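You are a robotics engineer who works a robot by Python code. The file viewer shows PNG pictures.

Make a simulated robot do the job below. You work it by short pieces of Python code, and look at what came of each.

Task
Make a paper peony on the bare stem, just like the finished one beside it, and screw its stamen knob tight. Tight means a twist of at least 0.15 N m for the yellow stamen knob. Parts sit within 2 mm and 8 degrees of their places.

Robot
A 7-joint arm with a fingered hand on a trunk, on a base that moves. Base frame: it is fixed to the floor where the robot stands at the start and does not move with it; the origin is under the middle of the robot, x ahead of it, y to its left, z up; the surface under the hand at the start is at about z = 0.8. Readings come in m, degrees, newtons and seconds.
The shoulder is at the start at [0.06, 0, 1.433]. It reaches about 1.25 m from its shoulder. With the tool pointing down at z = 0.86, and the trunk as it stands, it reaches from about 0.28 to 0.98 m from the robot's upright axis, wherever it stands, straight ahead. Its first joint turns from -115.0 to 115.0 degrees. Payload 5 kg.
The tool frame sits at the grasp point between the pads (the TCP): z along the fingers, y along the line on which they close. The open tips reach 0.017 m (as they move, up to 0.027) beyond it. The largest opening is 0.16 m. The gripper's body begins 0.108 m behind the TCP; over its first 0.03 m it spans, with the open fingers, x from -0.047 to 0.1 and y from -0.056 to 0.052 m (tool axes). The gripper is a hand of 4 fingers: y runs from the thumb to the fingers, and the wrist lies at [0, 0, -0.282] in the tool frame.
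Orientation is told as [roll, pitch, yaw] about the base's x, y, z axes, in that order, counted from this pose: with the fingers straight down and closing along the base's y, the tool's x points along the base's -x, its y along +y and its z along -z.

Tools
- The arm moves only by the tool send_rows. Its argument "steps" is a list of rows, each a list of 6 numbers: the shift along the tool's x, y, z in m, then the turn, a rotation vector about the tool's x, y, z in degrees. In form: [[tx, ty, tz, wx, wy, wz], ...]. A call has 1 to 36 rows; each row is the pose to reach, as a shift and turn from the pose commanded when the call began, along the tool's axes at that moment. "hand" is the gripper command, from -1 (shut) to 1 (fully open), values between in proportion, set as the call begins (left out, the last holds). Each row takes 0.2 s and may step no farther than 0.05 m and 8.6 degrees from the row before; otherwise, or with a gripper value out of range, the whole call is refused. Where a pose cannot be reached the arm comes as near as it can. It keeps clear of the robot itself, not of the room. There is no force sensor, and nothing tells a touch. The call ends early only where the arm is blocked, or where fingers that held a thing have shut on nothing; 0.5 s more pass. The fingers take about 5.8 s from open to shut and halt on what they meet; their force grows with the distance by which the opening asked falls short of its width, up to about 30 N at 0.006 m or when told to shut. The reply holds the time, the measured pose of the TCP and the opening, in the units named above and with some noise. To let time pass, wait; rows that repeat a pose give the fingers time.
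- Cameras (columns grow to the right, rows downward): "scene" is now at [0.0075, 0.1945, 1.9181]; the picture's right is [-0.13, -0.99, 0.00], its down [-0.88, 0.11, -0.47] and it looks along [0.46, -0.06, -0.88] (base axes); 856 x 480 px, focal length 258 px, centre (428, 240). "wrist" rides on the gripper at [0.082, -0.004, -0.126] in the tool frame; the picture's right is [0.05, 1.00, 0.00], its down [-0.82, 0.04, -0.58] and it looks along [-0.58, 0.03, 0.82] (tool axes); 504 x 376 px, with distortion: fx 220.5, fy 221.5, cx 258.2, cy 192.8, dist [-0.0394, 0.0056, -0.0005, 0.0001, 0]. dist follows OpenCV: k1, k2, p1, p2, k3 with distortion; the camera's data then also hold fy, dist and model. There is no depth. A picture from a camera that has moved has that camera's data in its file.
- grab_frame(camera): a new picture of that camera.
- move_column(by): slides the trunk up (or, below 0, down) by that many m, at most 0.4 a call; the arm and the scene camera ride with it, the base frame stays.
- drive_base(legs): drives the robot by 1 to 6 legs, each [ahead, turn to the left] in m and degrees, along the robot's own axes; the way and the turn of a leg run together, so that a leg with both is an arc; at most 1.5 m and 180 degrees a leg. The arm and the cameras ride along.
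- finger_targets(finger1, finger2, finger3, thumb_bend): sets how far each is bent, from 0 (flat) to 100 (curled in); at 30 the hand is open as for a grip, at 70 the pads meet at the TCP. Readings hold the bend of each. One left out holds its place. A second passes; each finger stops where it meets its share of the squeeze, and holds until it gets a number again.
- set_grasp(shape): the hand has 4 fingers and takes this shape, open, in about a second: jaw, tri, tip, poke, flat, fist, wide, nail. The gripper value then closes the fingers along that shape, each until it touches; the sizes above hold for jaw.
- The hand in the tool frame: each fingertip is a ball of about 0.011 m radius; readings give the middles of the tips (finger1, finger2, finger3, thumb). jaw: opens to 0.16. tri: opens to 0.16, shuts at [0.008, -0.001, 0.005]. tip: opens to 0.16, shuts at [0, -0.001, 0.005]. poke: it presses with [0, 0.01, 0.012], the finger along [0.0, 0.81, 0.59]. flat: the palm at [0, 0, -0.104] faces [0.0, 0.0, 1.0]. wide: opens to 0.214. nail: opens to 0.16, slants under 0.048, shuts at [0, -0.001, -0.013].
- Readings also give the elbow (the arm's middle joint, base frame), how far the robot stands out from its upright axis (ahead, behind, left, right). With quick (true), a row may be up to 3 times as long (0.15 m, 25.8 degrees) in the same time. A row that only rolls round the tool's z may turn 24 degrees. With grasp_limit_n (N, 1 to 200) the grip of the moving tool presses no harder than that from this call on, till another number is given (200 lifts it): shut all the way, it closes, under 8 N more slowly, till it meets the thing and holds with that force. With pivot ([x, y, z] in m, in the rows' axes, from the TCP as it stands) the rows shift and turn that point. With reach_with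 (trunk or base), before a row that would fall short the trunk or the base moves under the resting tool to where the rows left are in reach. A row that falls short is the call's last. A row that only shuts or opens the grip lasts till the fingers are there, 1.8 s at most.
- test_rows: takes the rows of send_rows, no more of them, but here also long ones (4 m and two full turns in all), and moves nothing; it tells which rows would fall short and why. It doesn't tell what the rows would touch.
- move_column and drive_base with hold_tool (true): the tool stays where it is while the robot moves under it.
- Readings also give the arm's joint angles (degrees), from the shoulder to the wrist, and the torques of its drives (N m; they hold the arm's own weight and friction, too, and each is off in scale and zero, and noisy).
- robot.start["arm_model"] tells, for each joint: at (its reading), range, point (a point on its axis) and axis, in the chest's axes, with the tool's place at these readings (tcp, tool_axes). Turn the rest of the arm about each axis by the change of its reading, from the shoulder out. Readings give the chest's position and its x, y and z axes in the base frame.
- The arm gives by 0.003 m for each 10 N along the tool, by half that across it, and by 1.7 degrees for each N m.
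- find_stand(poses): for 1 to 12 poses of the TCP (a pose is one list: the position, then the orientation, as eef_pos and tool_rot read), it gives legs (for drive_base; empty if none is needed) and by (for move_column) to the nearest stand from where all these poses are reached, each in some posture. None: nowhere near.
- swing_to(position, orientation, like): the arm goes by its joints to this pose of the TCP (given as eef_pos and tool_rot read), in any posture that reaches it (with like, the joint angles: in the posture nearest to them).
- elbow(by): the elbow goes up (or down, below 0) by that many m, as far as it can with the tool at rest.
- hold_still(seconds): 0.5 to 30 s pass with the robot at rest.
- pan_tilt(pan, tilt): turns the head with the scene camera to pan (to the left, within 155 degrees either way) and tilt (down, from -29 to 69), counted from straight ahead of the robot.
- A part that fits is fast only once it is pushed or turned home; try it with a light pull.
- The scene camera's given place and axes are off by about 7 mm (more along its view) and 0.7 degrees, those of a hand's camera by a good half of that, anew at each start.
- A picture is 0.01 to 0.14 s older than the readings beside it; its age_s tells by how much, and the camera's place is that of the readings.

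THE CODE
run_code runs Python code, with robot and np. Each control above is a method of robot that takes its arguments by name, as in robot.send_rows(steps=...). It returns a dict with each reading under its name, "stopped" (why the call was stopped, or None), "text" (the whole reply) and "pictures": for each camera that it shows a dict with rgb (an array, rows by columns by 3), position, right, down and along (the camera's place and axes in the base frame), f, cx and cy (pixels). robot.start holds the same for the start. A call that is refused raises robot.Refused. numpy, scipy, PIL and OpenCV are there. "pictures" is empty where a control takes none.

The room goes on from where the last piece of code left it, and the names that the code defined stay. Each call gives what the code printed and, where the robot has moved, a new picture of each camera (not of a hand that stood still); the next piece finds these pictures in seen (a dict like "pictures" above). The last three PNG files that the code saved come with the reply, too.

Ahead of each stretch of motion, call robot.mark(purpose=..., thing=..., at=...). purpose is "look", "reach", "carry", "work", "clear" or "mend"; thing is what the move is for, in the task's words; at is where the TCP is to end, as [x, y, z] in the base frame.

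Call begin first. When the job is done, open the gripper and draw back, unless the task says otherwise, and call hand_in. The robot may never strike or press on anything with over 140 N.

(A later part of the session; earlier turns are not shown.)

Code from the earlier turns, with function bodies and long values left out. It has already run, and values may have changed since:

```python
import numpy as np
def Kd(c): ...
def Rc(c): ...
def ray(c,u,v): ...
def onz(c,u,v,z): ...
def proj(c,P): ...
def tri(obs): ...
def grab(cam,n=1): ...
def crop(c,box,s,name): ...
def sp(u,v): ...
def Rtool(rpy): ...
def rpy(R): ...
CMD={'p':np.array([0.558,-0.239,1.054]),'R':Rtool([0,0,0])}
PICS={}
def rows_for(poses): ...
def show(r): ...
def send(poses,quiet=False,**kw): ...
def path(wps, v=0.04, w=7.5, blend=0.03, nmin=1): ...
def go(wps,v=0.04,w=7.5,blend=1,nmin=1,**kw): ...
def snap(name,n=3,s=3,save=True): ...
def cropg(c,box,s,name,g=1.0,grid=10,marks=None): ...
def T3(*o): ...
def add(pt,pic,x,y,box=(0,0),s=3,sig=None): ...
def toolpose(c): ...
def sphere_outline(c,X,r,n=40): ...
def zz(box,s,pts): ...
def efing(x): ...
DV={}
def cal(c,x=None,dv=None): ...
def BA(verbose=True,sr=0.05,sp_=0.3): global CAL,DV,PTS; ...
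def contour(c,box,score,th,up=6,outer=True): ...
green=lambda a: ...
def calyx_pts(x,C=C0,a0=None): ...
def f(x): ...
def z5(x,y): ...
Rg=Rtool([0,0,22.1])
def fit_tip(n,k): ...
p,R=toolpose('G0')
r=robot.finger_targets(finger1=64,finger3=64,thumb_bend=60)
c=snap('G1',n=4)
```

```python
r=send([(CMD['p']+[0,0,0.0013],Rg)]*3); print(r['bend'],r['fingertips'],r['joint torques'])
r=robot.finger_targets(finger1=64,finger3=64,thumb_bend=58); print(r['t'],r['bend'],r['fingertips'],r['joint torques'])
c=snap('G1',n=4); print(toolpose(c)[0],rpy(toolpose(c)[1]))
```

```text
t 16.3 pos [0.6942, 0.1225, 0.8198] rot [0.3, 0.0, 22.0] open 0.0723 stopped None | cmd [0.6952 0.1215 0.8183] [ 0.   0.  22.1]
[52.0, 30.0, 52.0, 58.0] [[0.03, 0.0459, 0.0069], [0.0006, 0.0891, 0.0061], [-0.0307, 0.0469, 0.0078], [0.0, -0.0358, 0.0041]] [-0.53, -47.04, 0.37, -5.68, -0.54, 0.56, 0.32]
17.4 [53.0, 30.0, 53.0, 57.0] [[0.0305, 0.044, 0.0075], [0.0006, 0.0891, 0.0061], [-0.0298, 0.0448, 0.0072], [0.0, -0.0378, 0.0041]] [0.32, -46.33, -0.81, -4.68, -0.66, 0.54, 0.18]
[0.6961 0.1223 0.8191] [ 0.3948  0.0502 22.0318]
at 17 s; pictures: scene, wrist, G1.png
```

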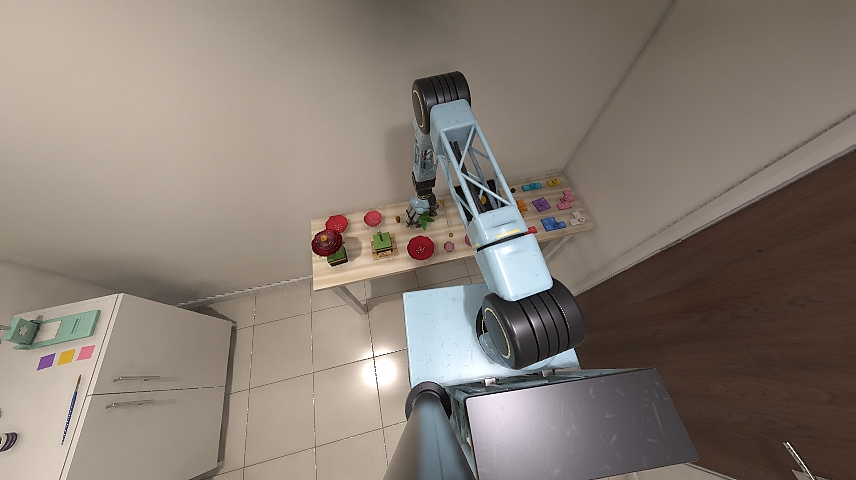

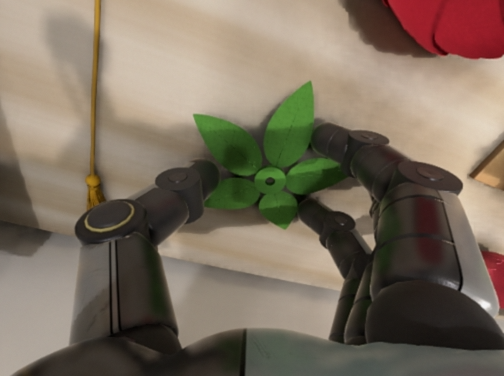

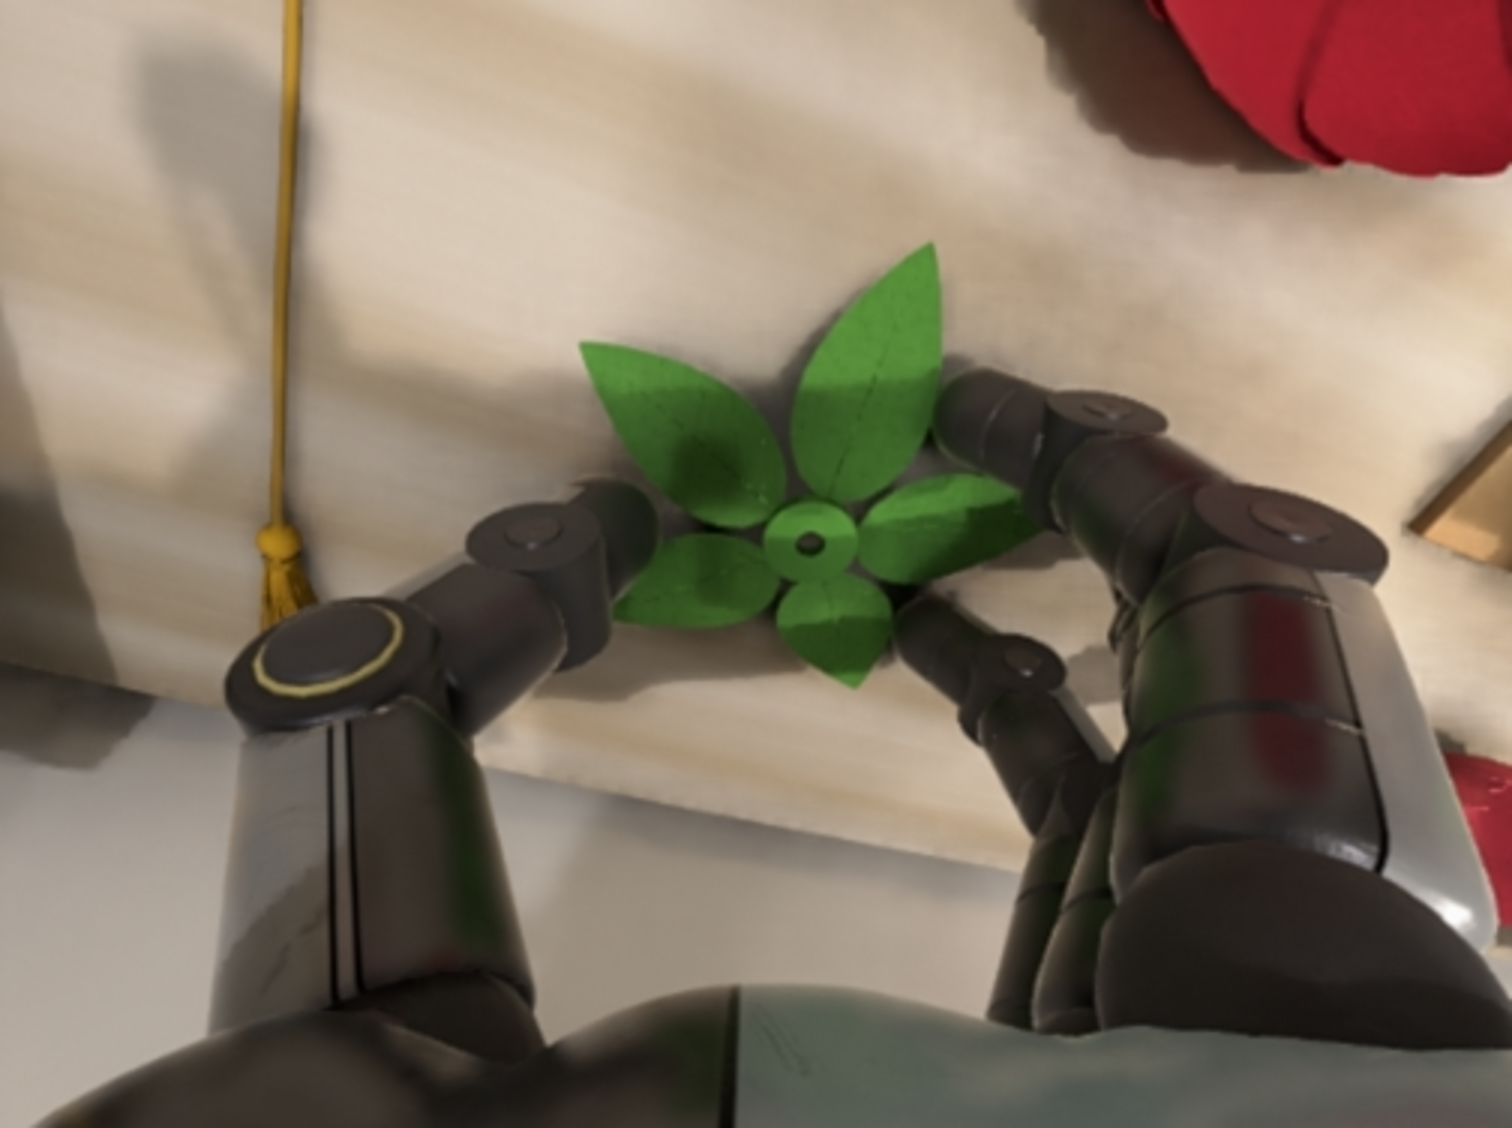

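```python
r=robot.finger_targets(finger1=62,finger3=62,thumb_bend=66); print(r['t'],r['bend'],r['fingertips'],r['joint torques'])
c=snap('G2',n=3); print(toolpose(c)[0],rpy(toolpose(c)[1]))
robot.mark(purpose='carry',thing='green calyx',at=[0.564,0.332,0.99])
p0=CMD['p'].copy()
r=send([(p0+[0,0,d],Rg) for d in (.001,.002,.004,.008,.014,.021,.028)]); print(r['bend'],r['fingertips'])
c=snap('G3',n=3); print(toolpose(c)[0],rpy(toolpose(c)[1]))
```

```text
18.5 [55.0, 30.0, 55.0, 60.0] [[0.0298, 0.0399, 0.0072], [0.0006, 0.0891, 0.0061], [-0.0299, 0.0405, 0.0077], [-0.0004, -0.0363, 0.0057]] [-1.0, -46.15, 0.71, -3.6, -0.32, 0.74, 0.25]
[0.6964 0.1205 0.8195] [-0.1119  0.0457 22.0307]
t 20.4 pos [0.6955, 0.122, 0.8462] rot [0.0, 0.0, 22.0] open 0.0593 stopped None | cmd [0.6952 0.1215 0.8463] [ 0.   0.  22.1]
[57.0, 30.0, 57.0, 62.0] [[0.0307, 0.0361, 0.008], [0.0006, 0.0891, 0.0061], [-0.0299, 0.0363, 0.0074], [0.0002, -0.0319, 0.0061]]
[0.6948 0.1217 0.8462] [ 0.0992  0.1343 22.0136]
at 20 s; pictures: scene, wrist, G2.png, G3.png
```

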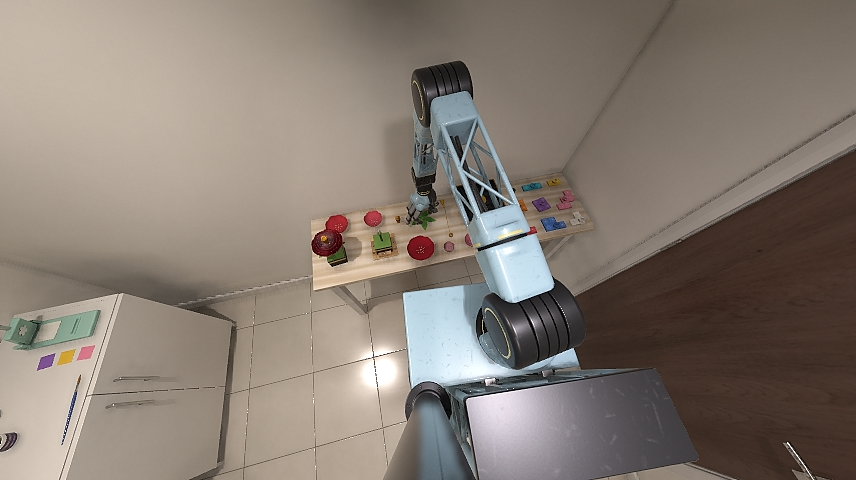

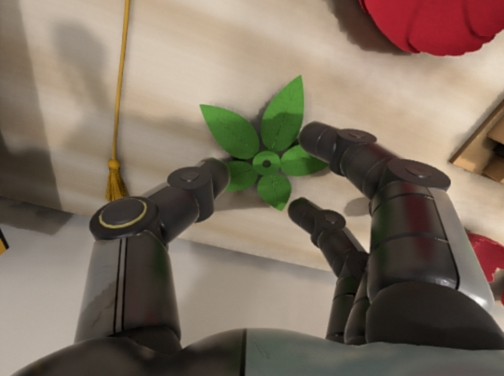

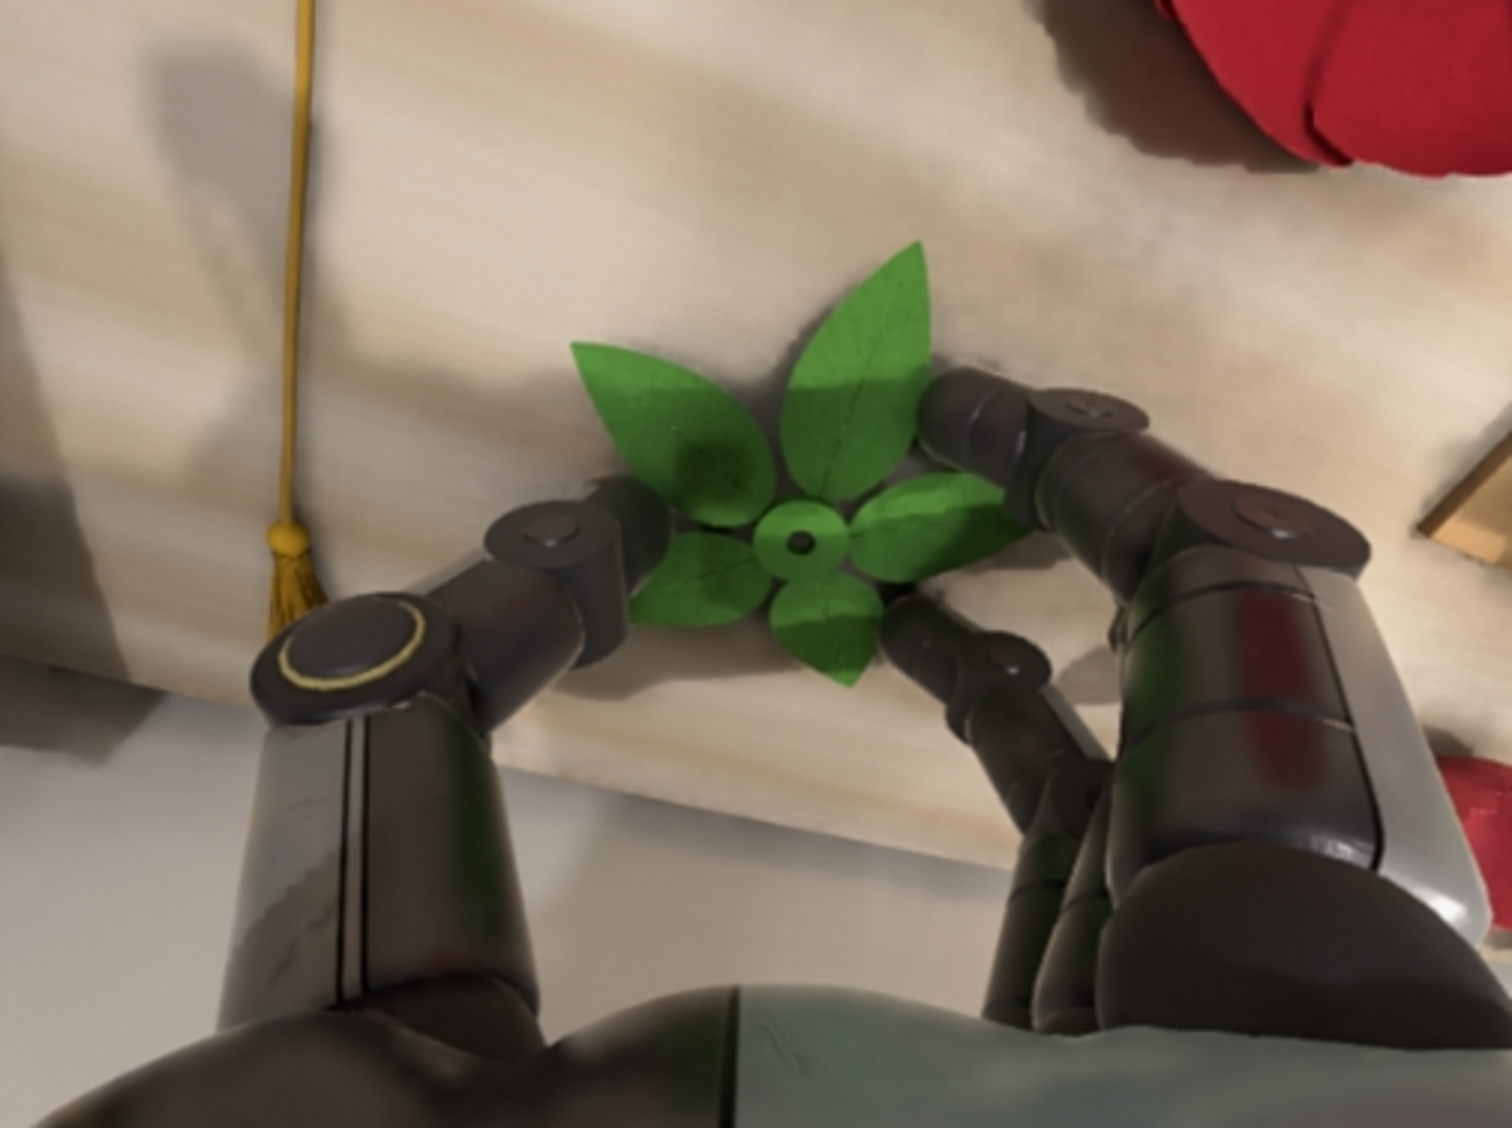

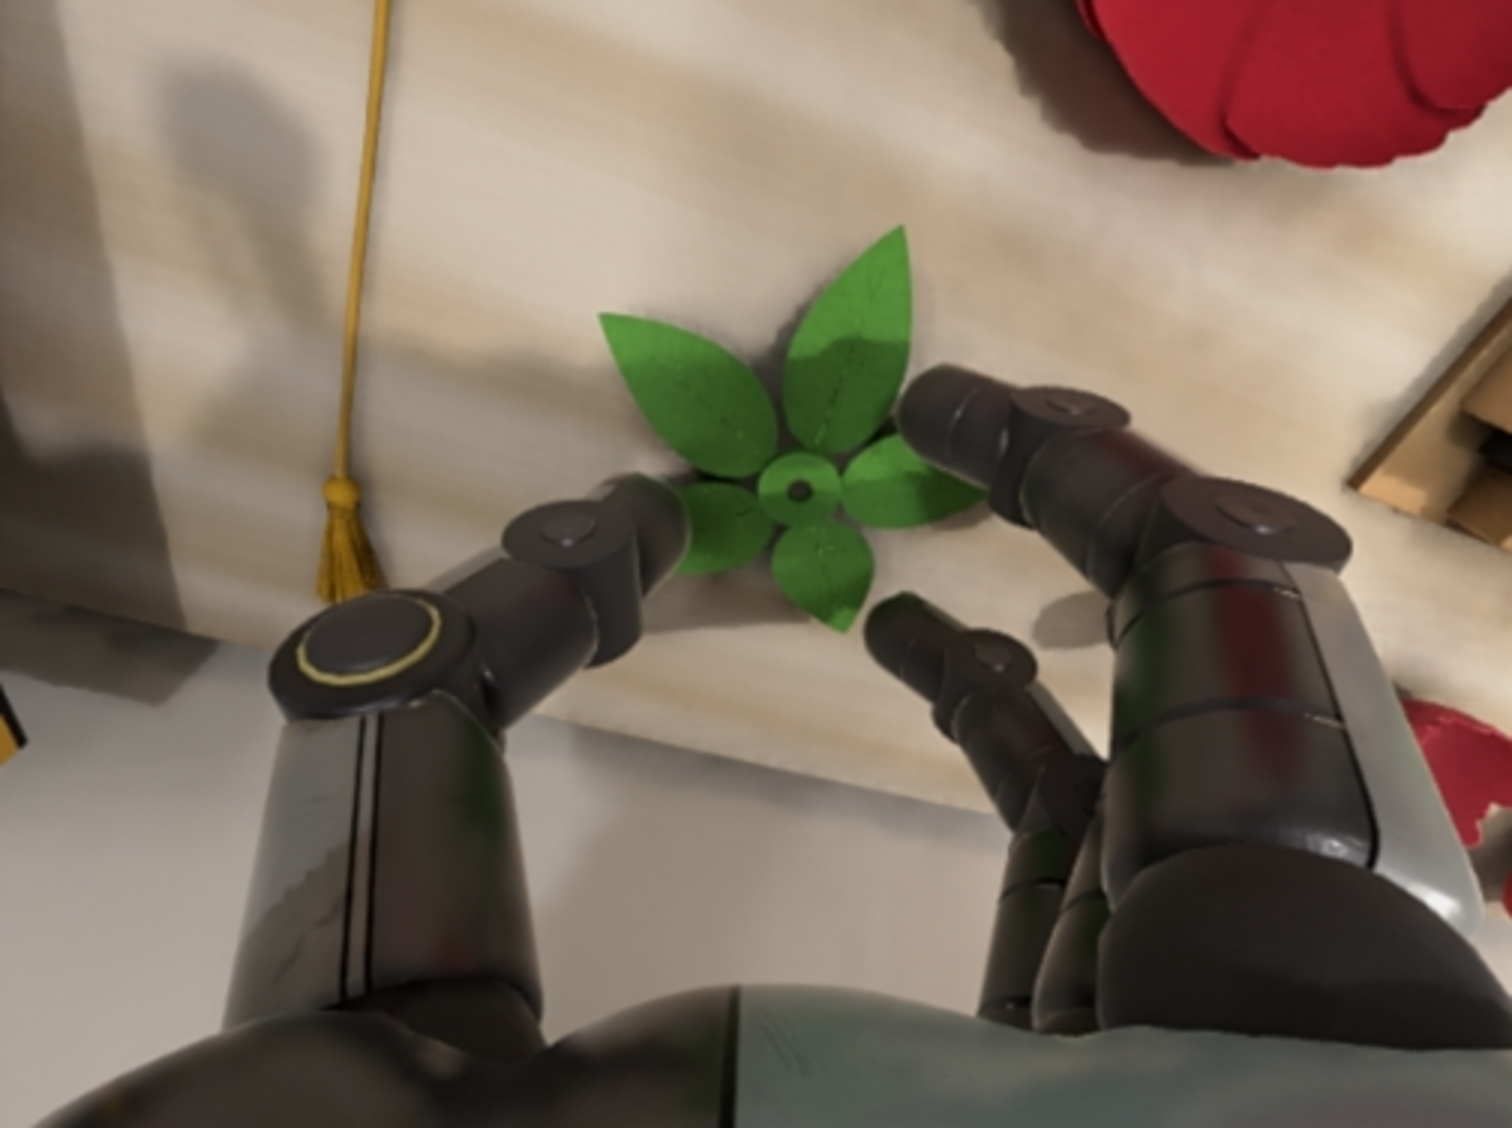

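```python
robot.mark(purpose='mend',thing='green calyx',at=[0.694,0.126,0.865])
r=go([([0.694,0.126,0.865],Rtool([0,0,37]))],v=0.02)
r=robot.set_grasp(shape='nail'); print(r['t'],r['opening'],r['bend'],r['fingertips'])
c=snap('G4',n=3); print(toolpose(c)[0],rpy(toolpose(c)[1]))
```

```text
t 21.6 pos [0.6947, 0.1261, 0.8663] rot [-0.2, 0.0, 37.1] open 0.0593 stopped None | cmd [0.694 0.126 0.865] [ 0.  0. 37.]
22.5 0.1601 [9.0, 30.0, 10.0, 31.0] [[0.0305, 0.116, -0.0084], [0.0006, 0.0891, 0.0061], [-0.0301, 0.1151, -0.0066], [-0.0002, -0.0896, 0.0061]]
[0.6943 0.1244 0.8661] [ 0.0294 -0.0455 36.9831]
at 22 s; pictures: scene, wrist, G4.png
```

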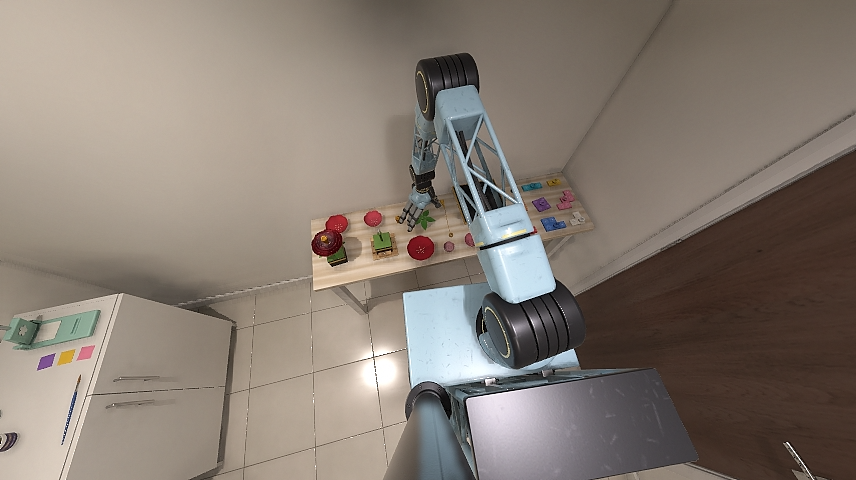

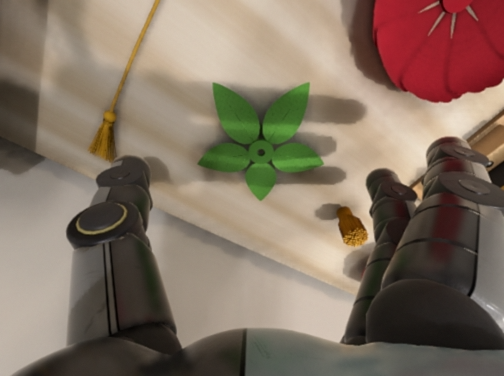

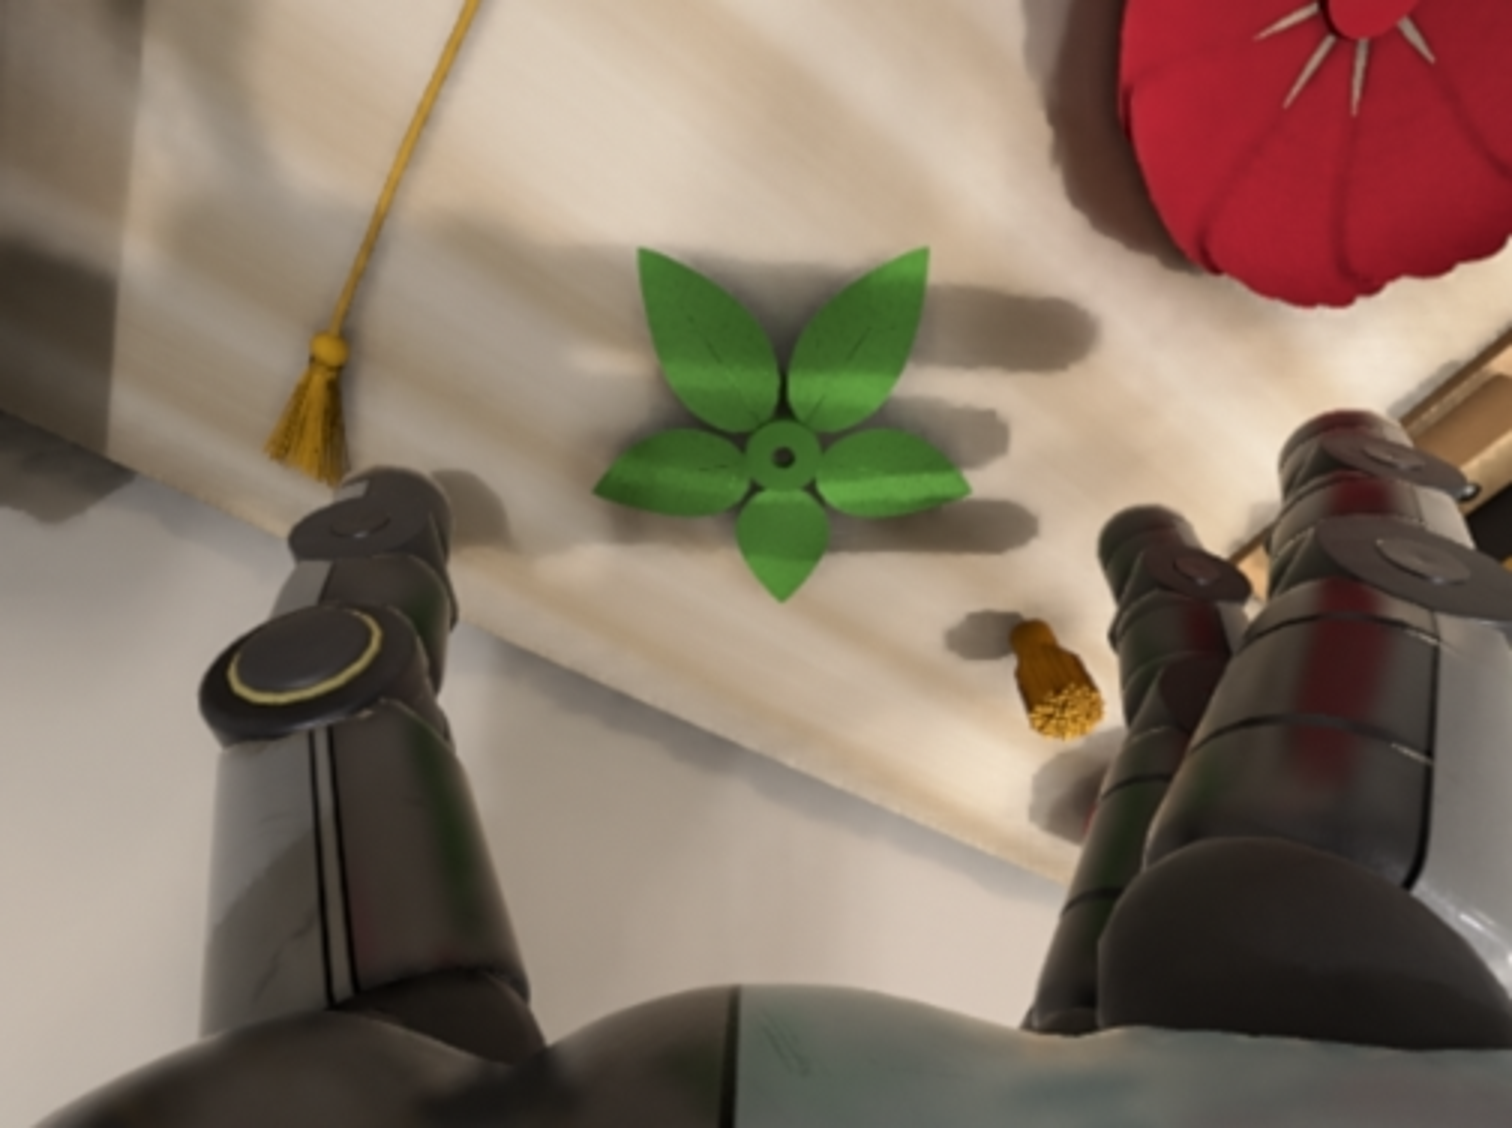

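```python
c=cal('G4'); HC=onz(c,784/3-.5,457/3-.5,.817); print(HC)
Rg=Rtool([0,0,34])
r=go([([HC[0],HC[1]+.0005,0.84],Rg)],v=0.01,nmin=20,hand=-0.57,grasp_limit_n=10); print(r['bend'],r['fingertips'])
c=snap('G5',n=4); print(toolpose(c)[0],rpy(toolpose(c)[1]))
cropg(c,(170,130,350,240),8,'a.png',g=.55);
```

```text
[0.6923 0.1264 0.817 ]
t 29.4 pos [0.6918, 0.1268, 0.8413] rot [-0.1, 0.1, 33.9] open 0.0345 stopped None | cmd [0.6923 0.1269 0.84  ] [ 0.  0. 34.]
[3.0, 66.0, 2.0, 51.0] [[0.0302, 0.1226, -0.0127], [0.0, 0.0283, -0.0118], [-0.0293, 0.1254, -0.0144], [0.0002, -0.03, -0.014]]
[0.6925 0.1262 0.8418] [ 0.0102  0.2275 33.9498]
at 29 s; pictures: scene, wrist, G5.png, a.png
```

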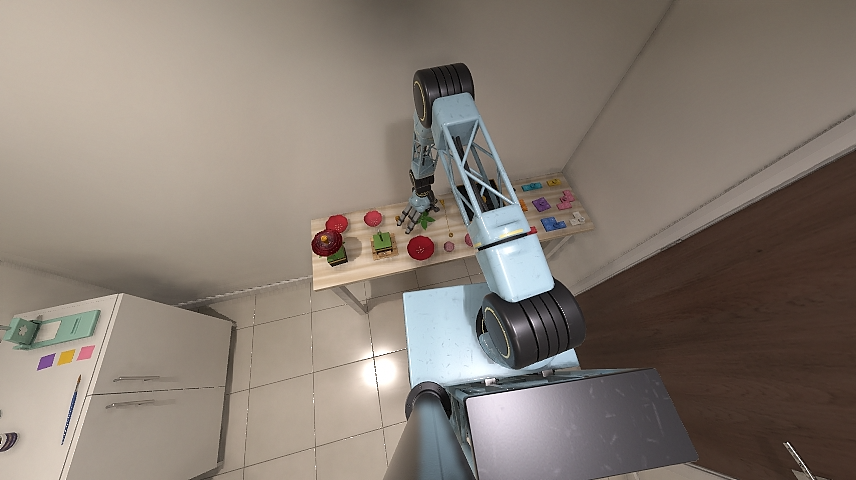

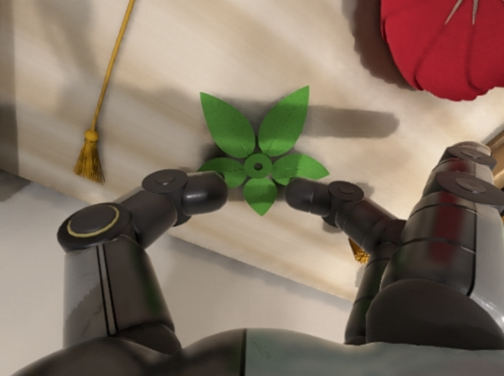

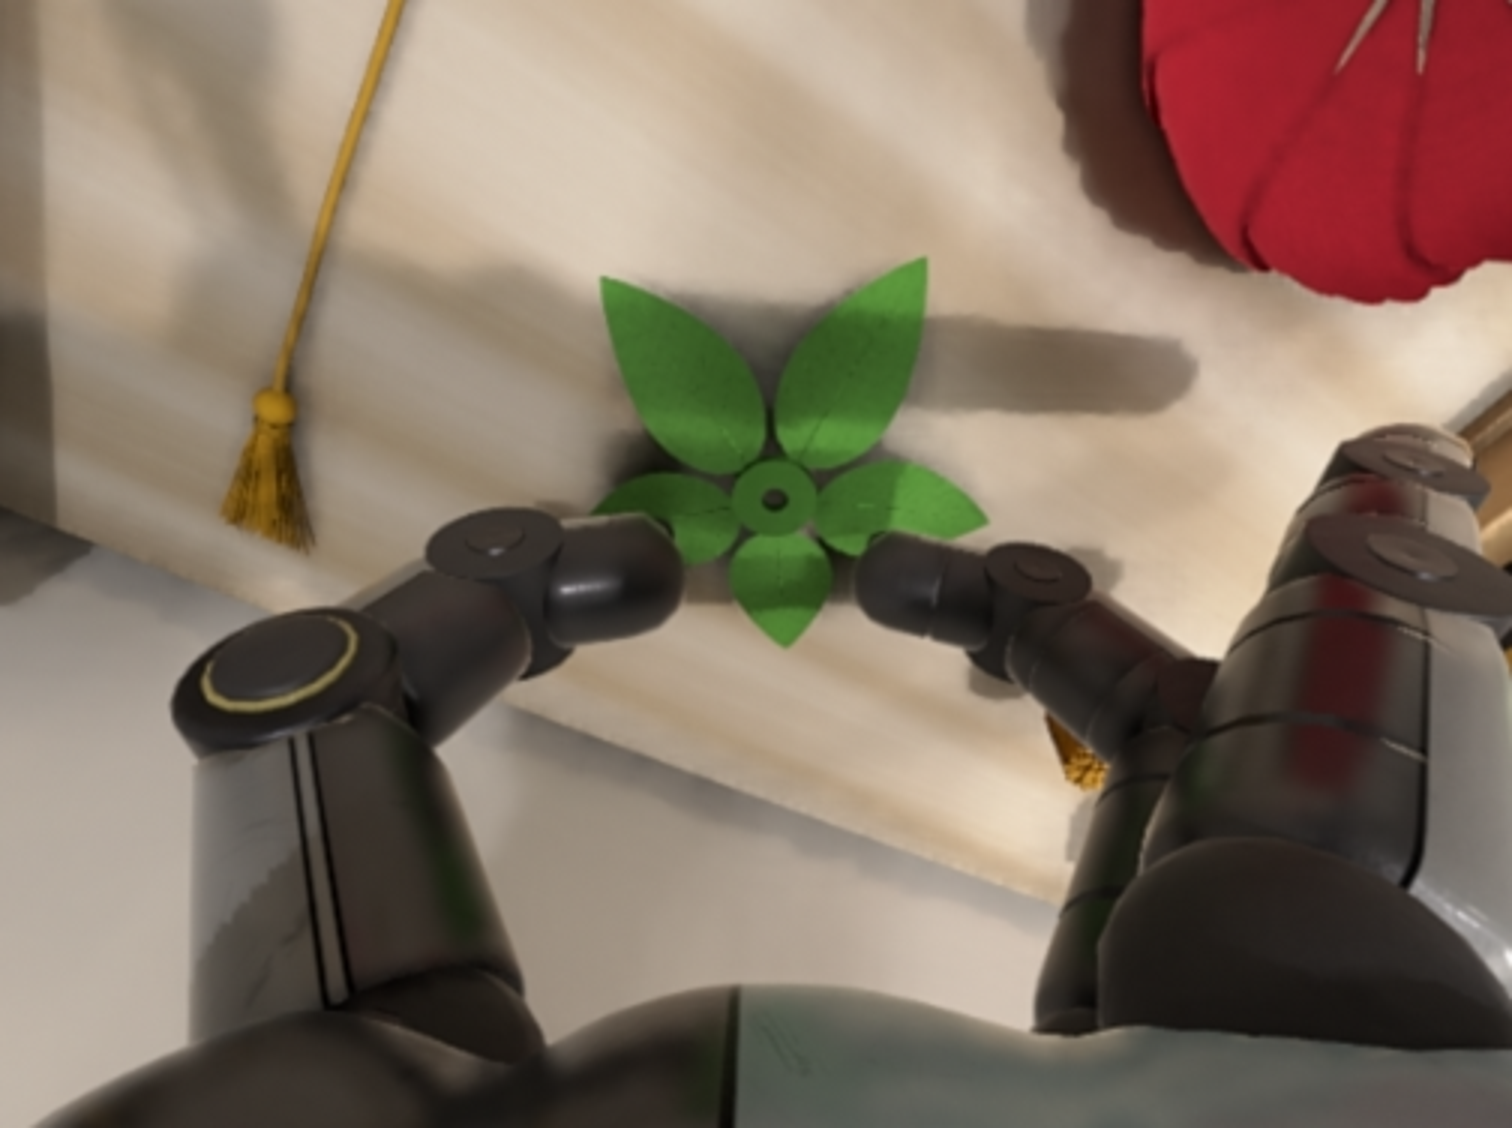

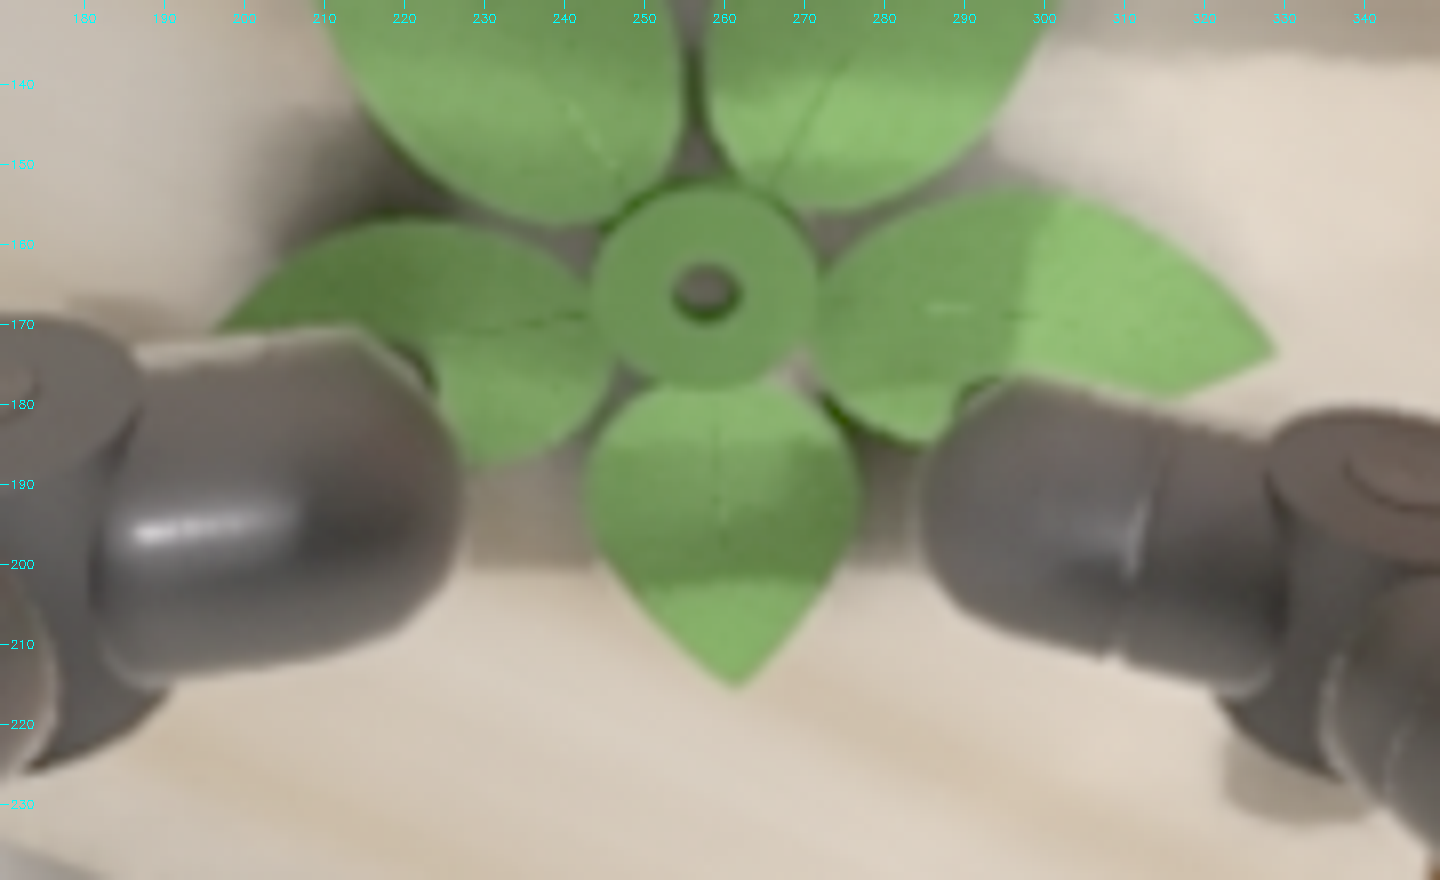

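```python
c=cal('G5'); HC2=onz(c,170+706/8-.5,130+293/8-.5,.817); print(HC2)
robot.mark(purpose='reach',thing='green calyx',at=[0.6924,0.1265,0.815])
ps=path([([HC2[0],HC2[1]+.0002,0.8145],Rg)],v=0.006)
r=send(ps+ps[-1:],hand=-0.68); print(r['bend'],r['fingertips'],r['joint torques'])
c=snap('G6',n=4); print(toolpose(c)[0],rpy(toolpose(c)[1]))
cropg(c,(200,140,320,230),10,'a.png',g=.55);
```

```text
[0.6925 0.1265 0.817 ]
t 31.3 pos [0.6934, 0.1287, 0.8145] rot [-0.1, 0.1, 33.9] open 0.0246 stopped None | cmd [0.6925 0.1267 0.8145] [ 0.  0. 34.]
[1.0, 69.0, 1.0, 54.0] [[0.0304, 0.1255, -0.0146], [0.0004, 0.0228, -0.0124], [-0.0293, 0.1254, -0.0144], [-0.0003, -0.0248, -0.0144]] [-0.2, -49.54, 1.18, -4.28, -0.51, 0.8, 0.19]
[0.6937 0.1281 0.8154] [-0.0153  0.2067 33.9591]
at 31 s; pictures: scene, wrist, G6.png, a.png
```

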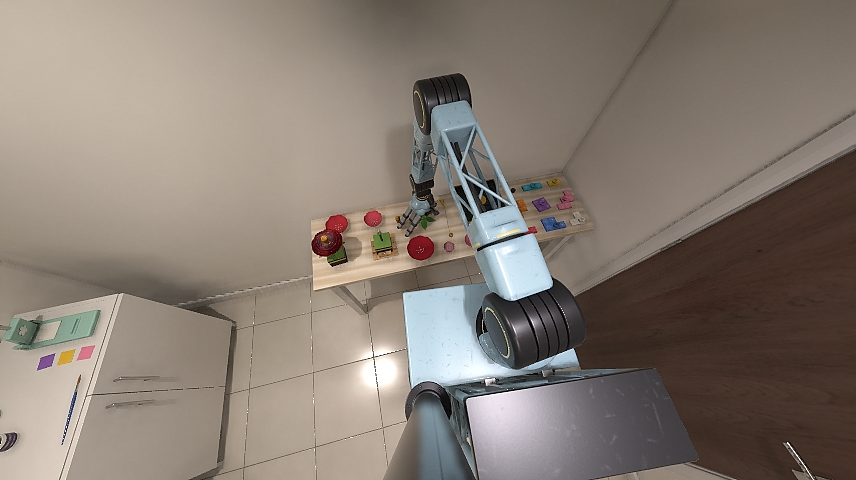

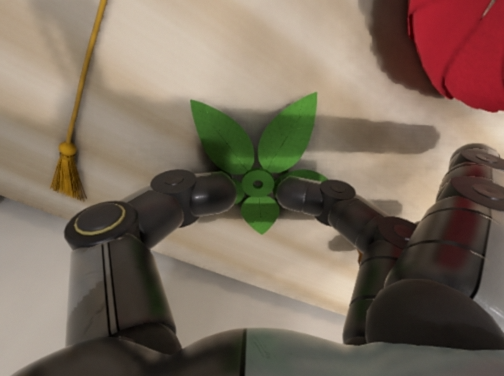

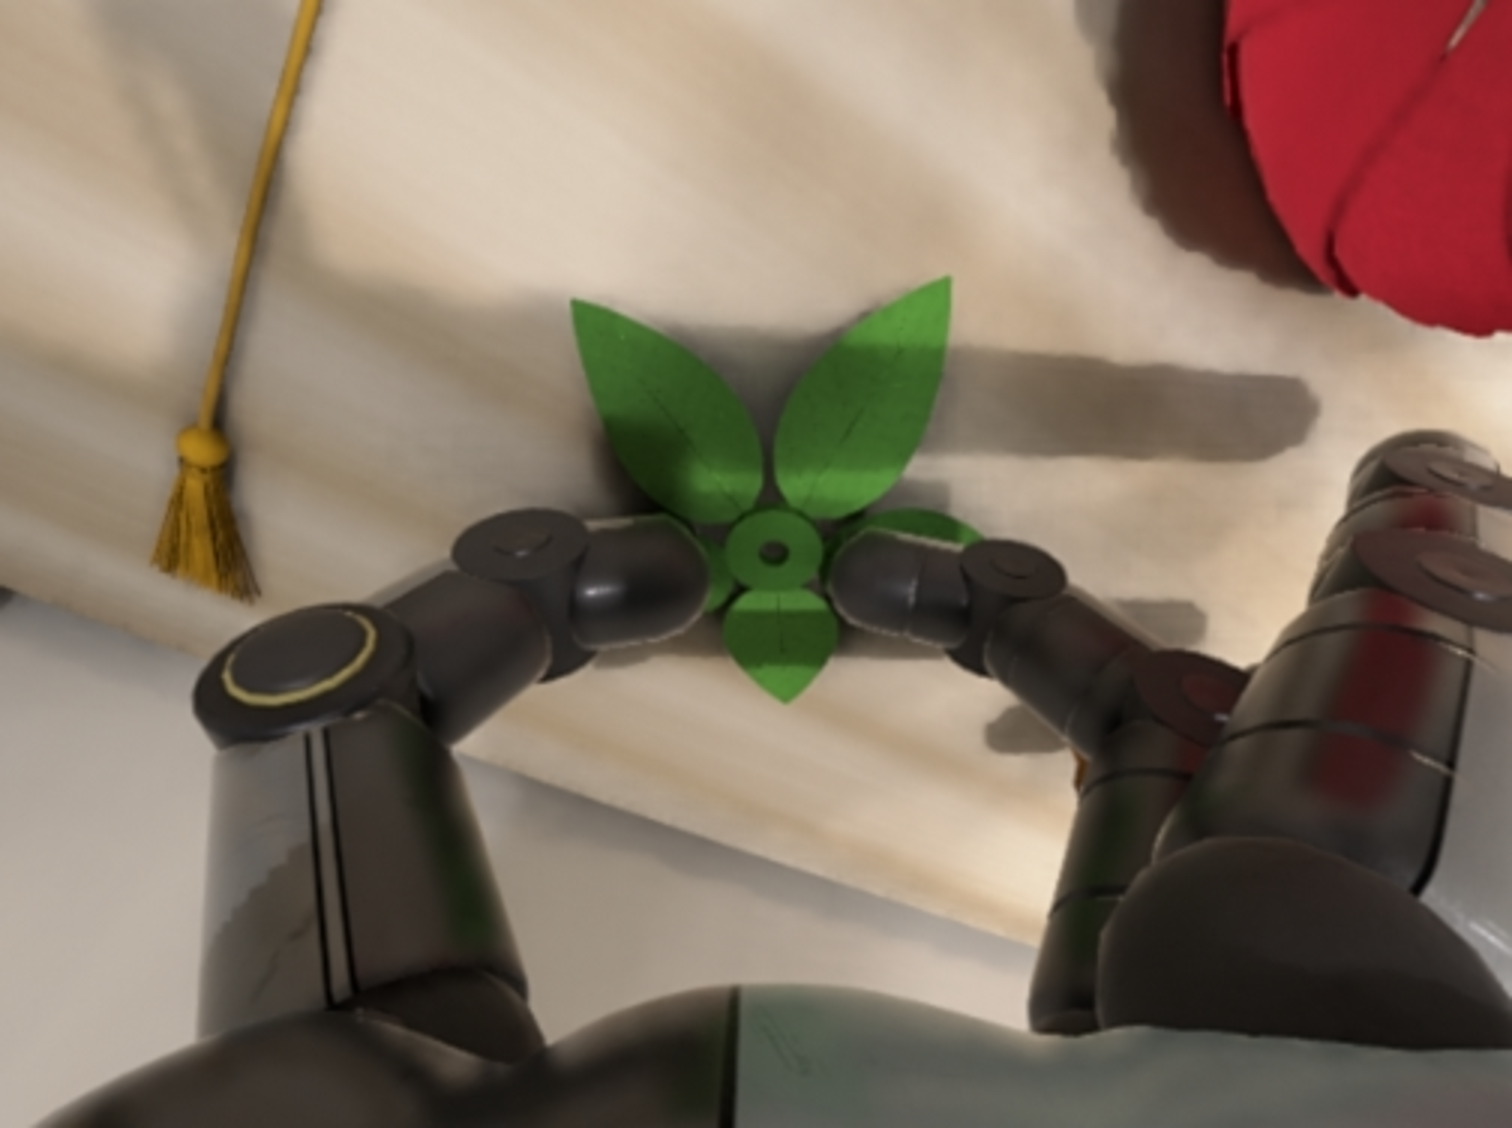

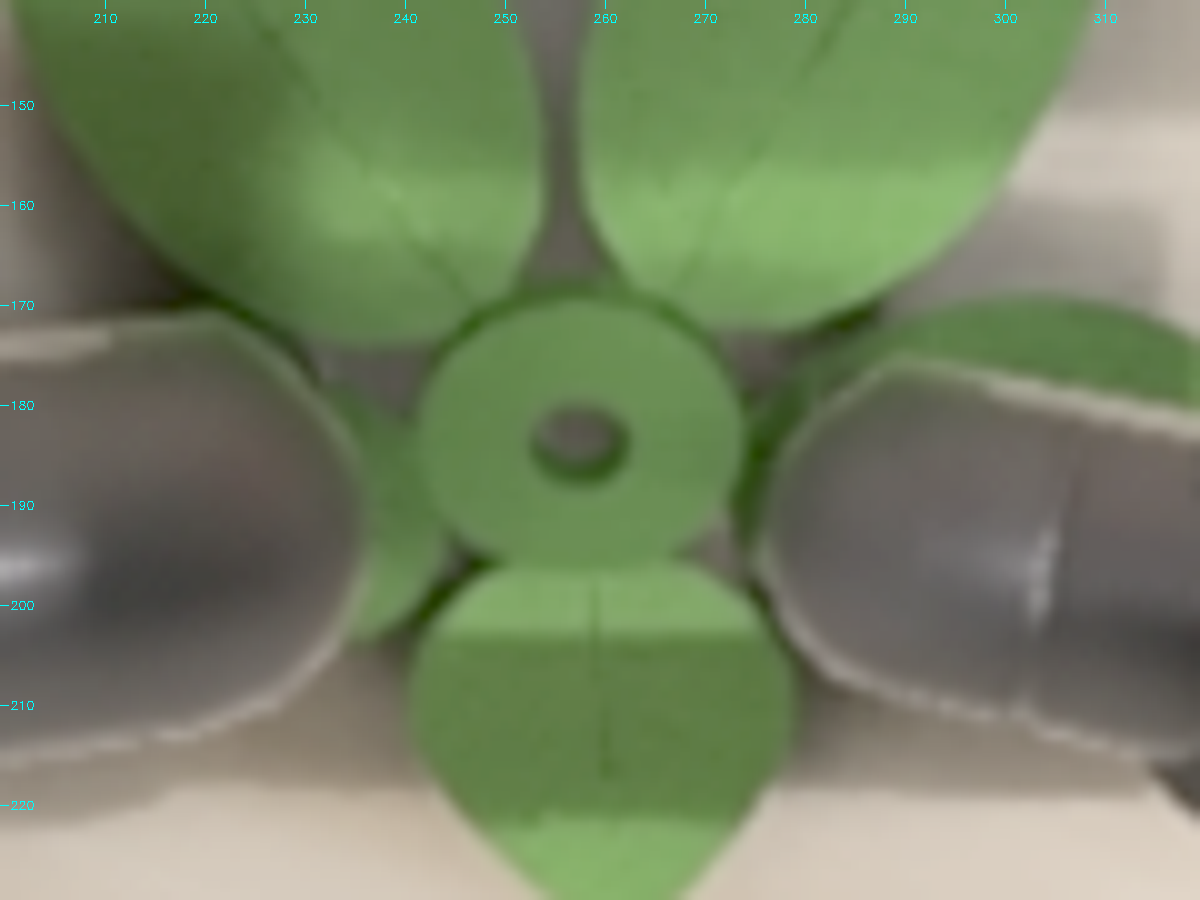

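```python
p,R=toolpose('G6'); h=onz(cal('G6'),257.5,183.7,.817); print(h,R.T@(h-p))
pg=CMD['p']+Rg@np.array([0.0014,0.0005,0.001])
r=send([(pg,Rg)]*3); print(r['joint torques'])
c=snap('G6b',n=1,save=False); print(toolpose(c)[0],rpy(toolpose(c)[1]))
r=send([(pg,Rg)],hand=-1,grasp_limit_n=5); print(r['bend'],r['fingertips'],r['joint torques'])
c=snap('G7',n=4,save=False); print(toolpose(c)[0],rpy(toolpose(c)[1]))
cropg(c,(180,80,340,240),7,'a.png',g=.55);
```

```text
[0.6932 0.1278 0.817 ] [ 0.0007  0.     -0.0016]
t 31.9 pos [0.6913, 0.1275, 0.8149] rot [-0.1, 0.1, 33.9] open 0.0246 stopped None | cmd [0.6911 0.1263 0.8135] [ 0.  0. 34.]
[-0.41, -48.51, 2.18, -5.04, -0.39, 0.82, 0.15]
[0.6928 0.1268 0.8141] [-0.0514  0.2003 33.9574]
t 33.2 pos [0.6913, 0.1276, 0.8149] rot [-0.1, 0.1, 33.9] open 0.0119 stopped None | cmd [0.6911 0.1263 0.8135] [ 0.  0. 34.]
[9.0, 73.0, 9.0, 57.0] [[0.0303, 0.1155, -0.0081], [0.0, 0.0148, -0.0118], [-0.0304, 0.1166, -0.0073], [0.0001, -0.0212, -0.0137]] [-0.82, -48.36, 1.36, -5.17, -0.36, 0.78, 0.09]
[0.6928 0.1268 0.8141] [-0.0529  0.2036 33.9593]
at 33 s; pictures: scene, wrist, a.png
```

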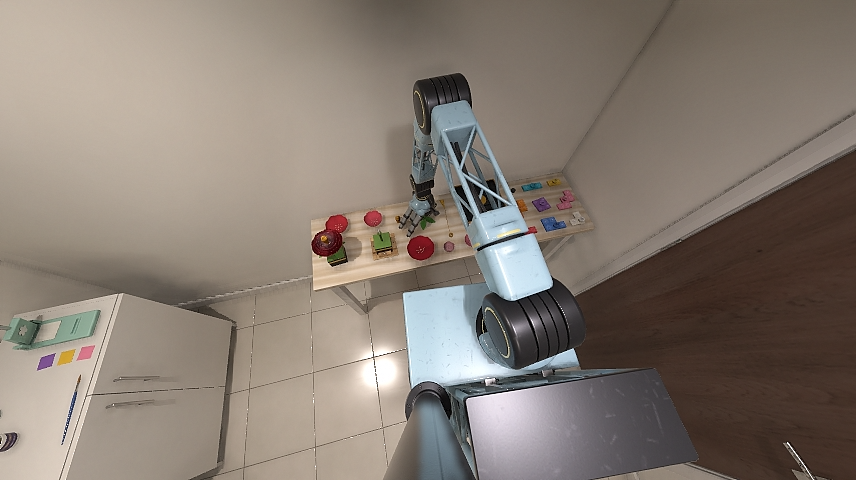

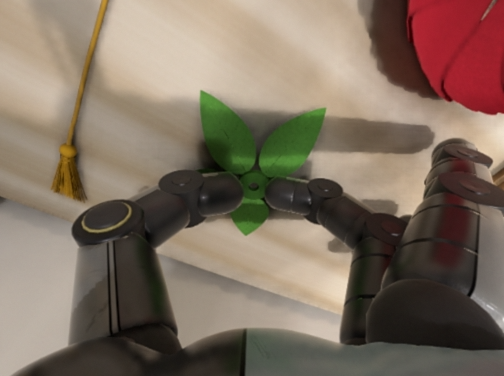

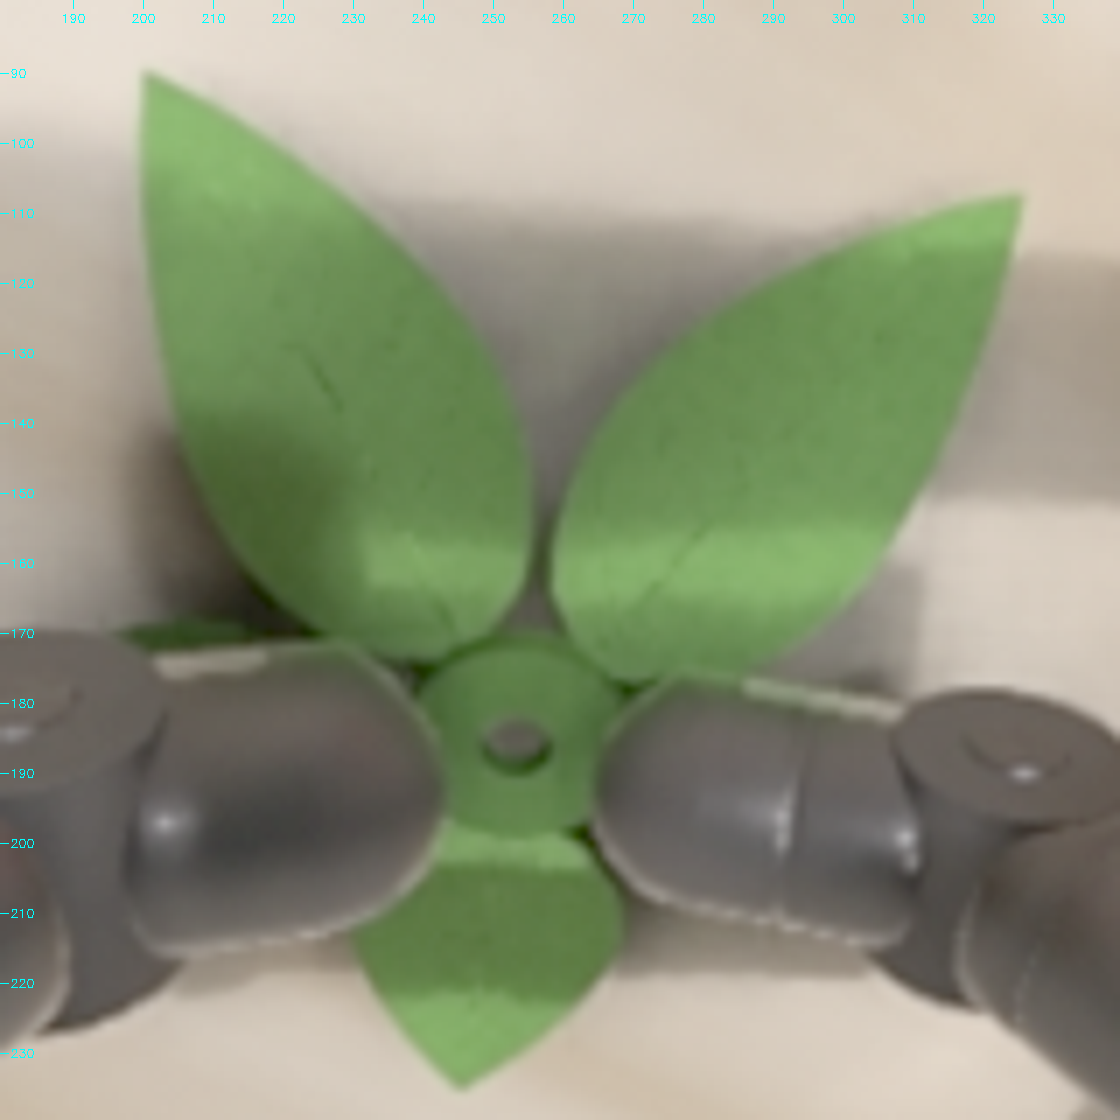

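```python
robot.mark(purpose='carry',thing='green calyx',at=[0.564,0.332,0.98])
p0=CMD['p'].copy()
r=send([(p0+[0,0,d],Rg) for d in (.002,.006,.013,.021,.029,.037,.045)]); print(r['bend'],r['fingertips'])
c=snap('G8',n=4,save=False); print(toolpose(c)[0],rpy(toolpose(c)[1]))
cropg(c,(180,80,340,240),7,'a.png',g=.55);
```

```text
t 35.0 pos [0.6935, 0.1285, 0.8597] rot [-0.1, 0.2, 33.9] open 0.0113 stopped None | cmd [0.6911 0.1263 0.8585] [ 0.  0. 34.]
[22.0, 72.0, 22.0, 57.0] [[0.0301, 0.1007, 0.0024], [-0.0005, 0.0155, -0.0111], [-0.0298, 0.1014, 0.0019], [0.0001, -0.0212, -0.0137]]
[0.6927 0.1268 0.8583] [-0.0709  0.1709 33.8741]
at 35 s; pictures: scene, wrist, a.png
```

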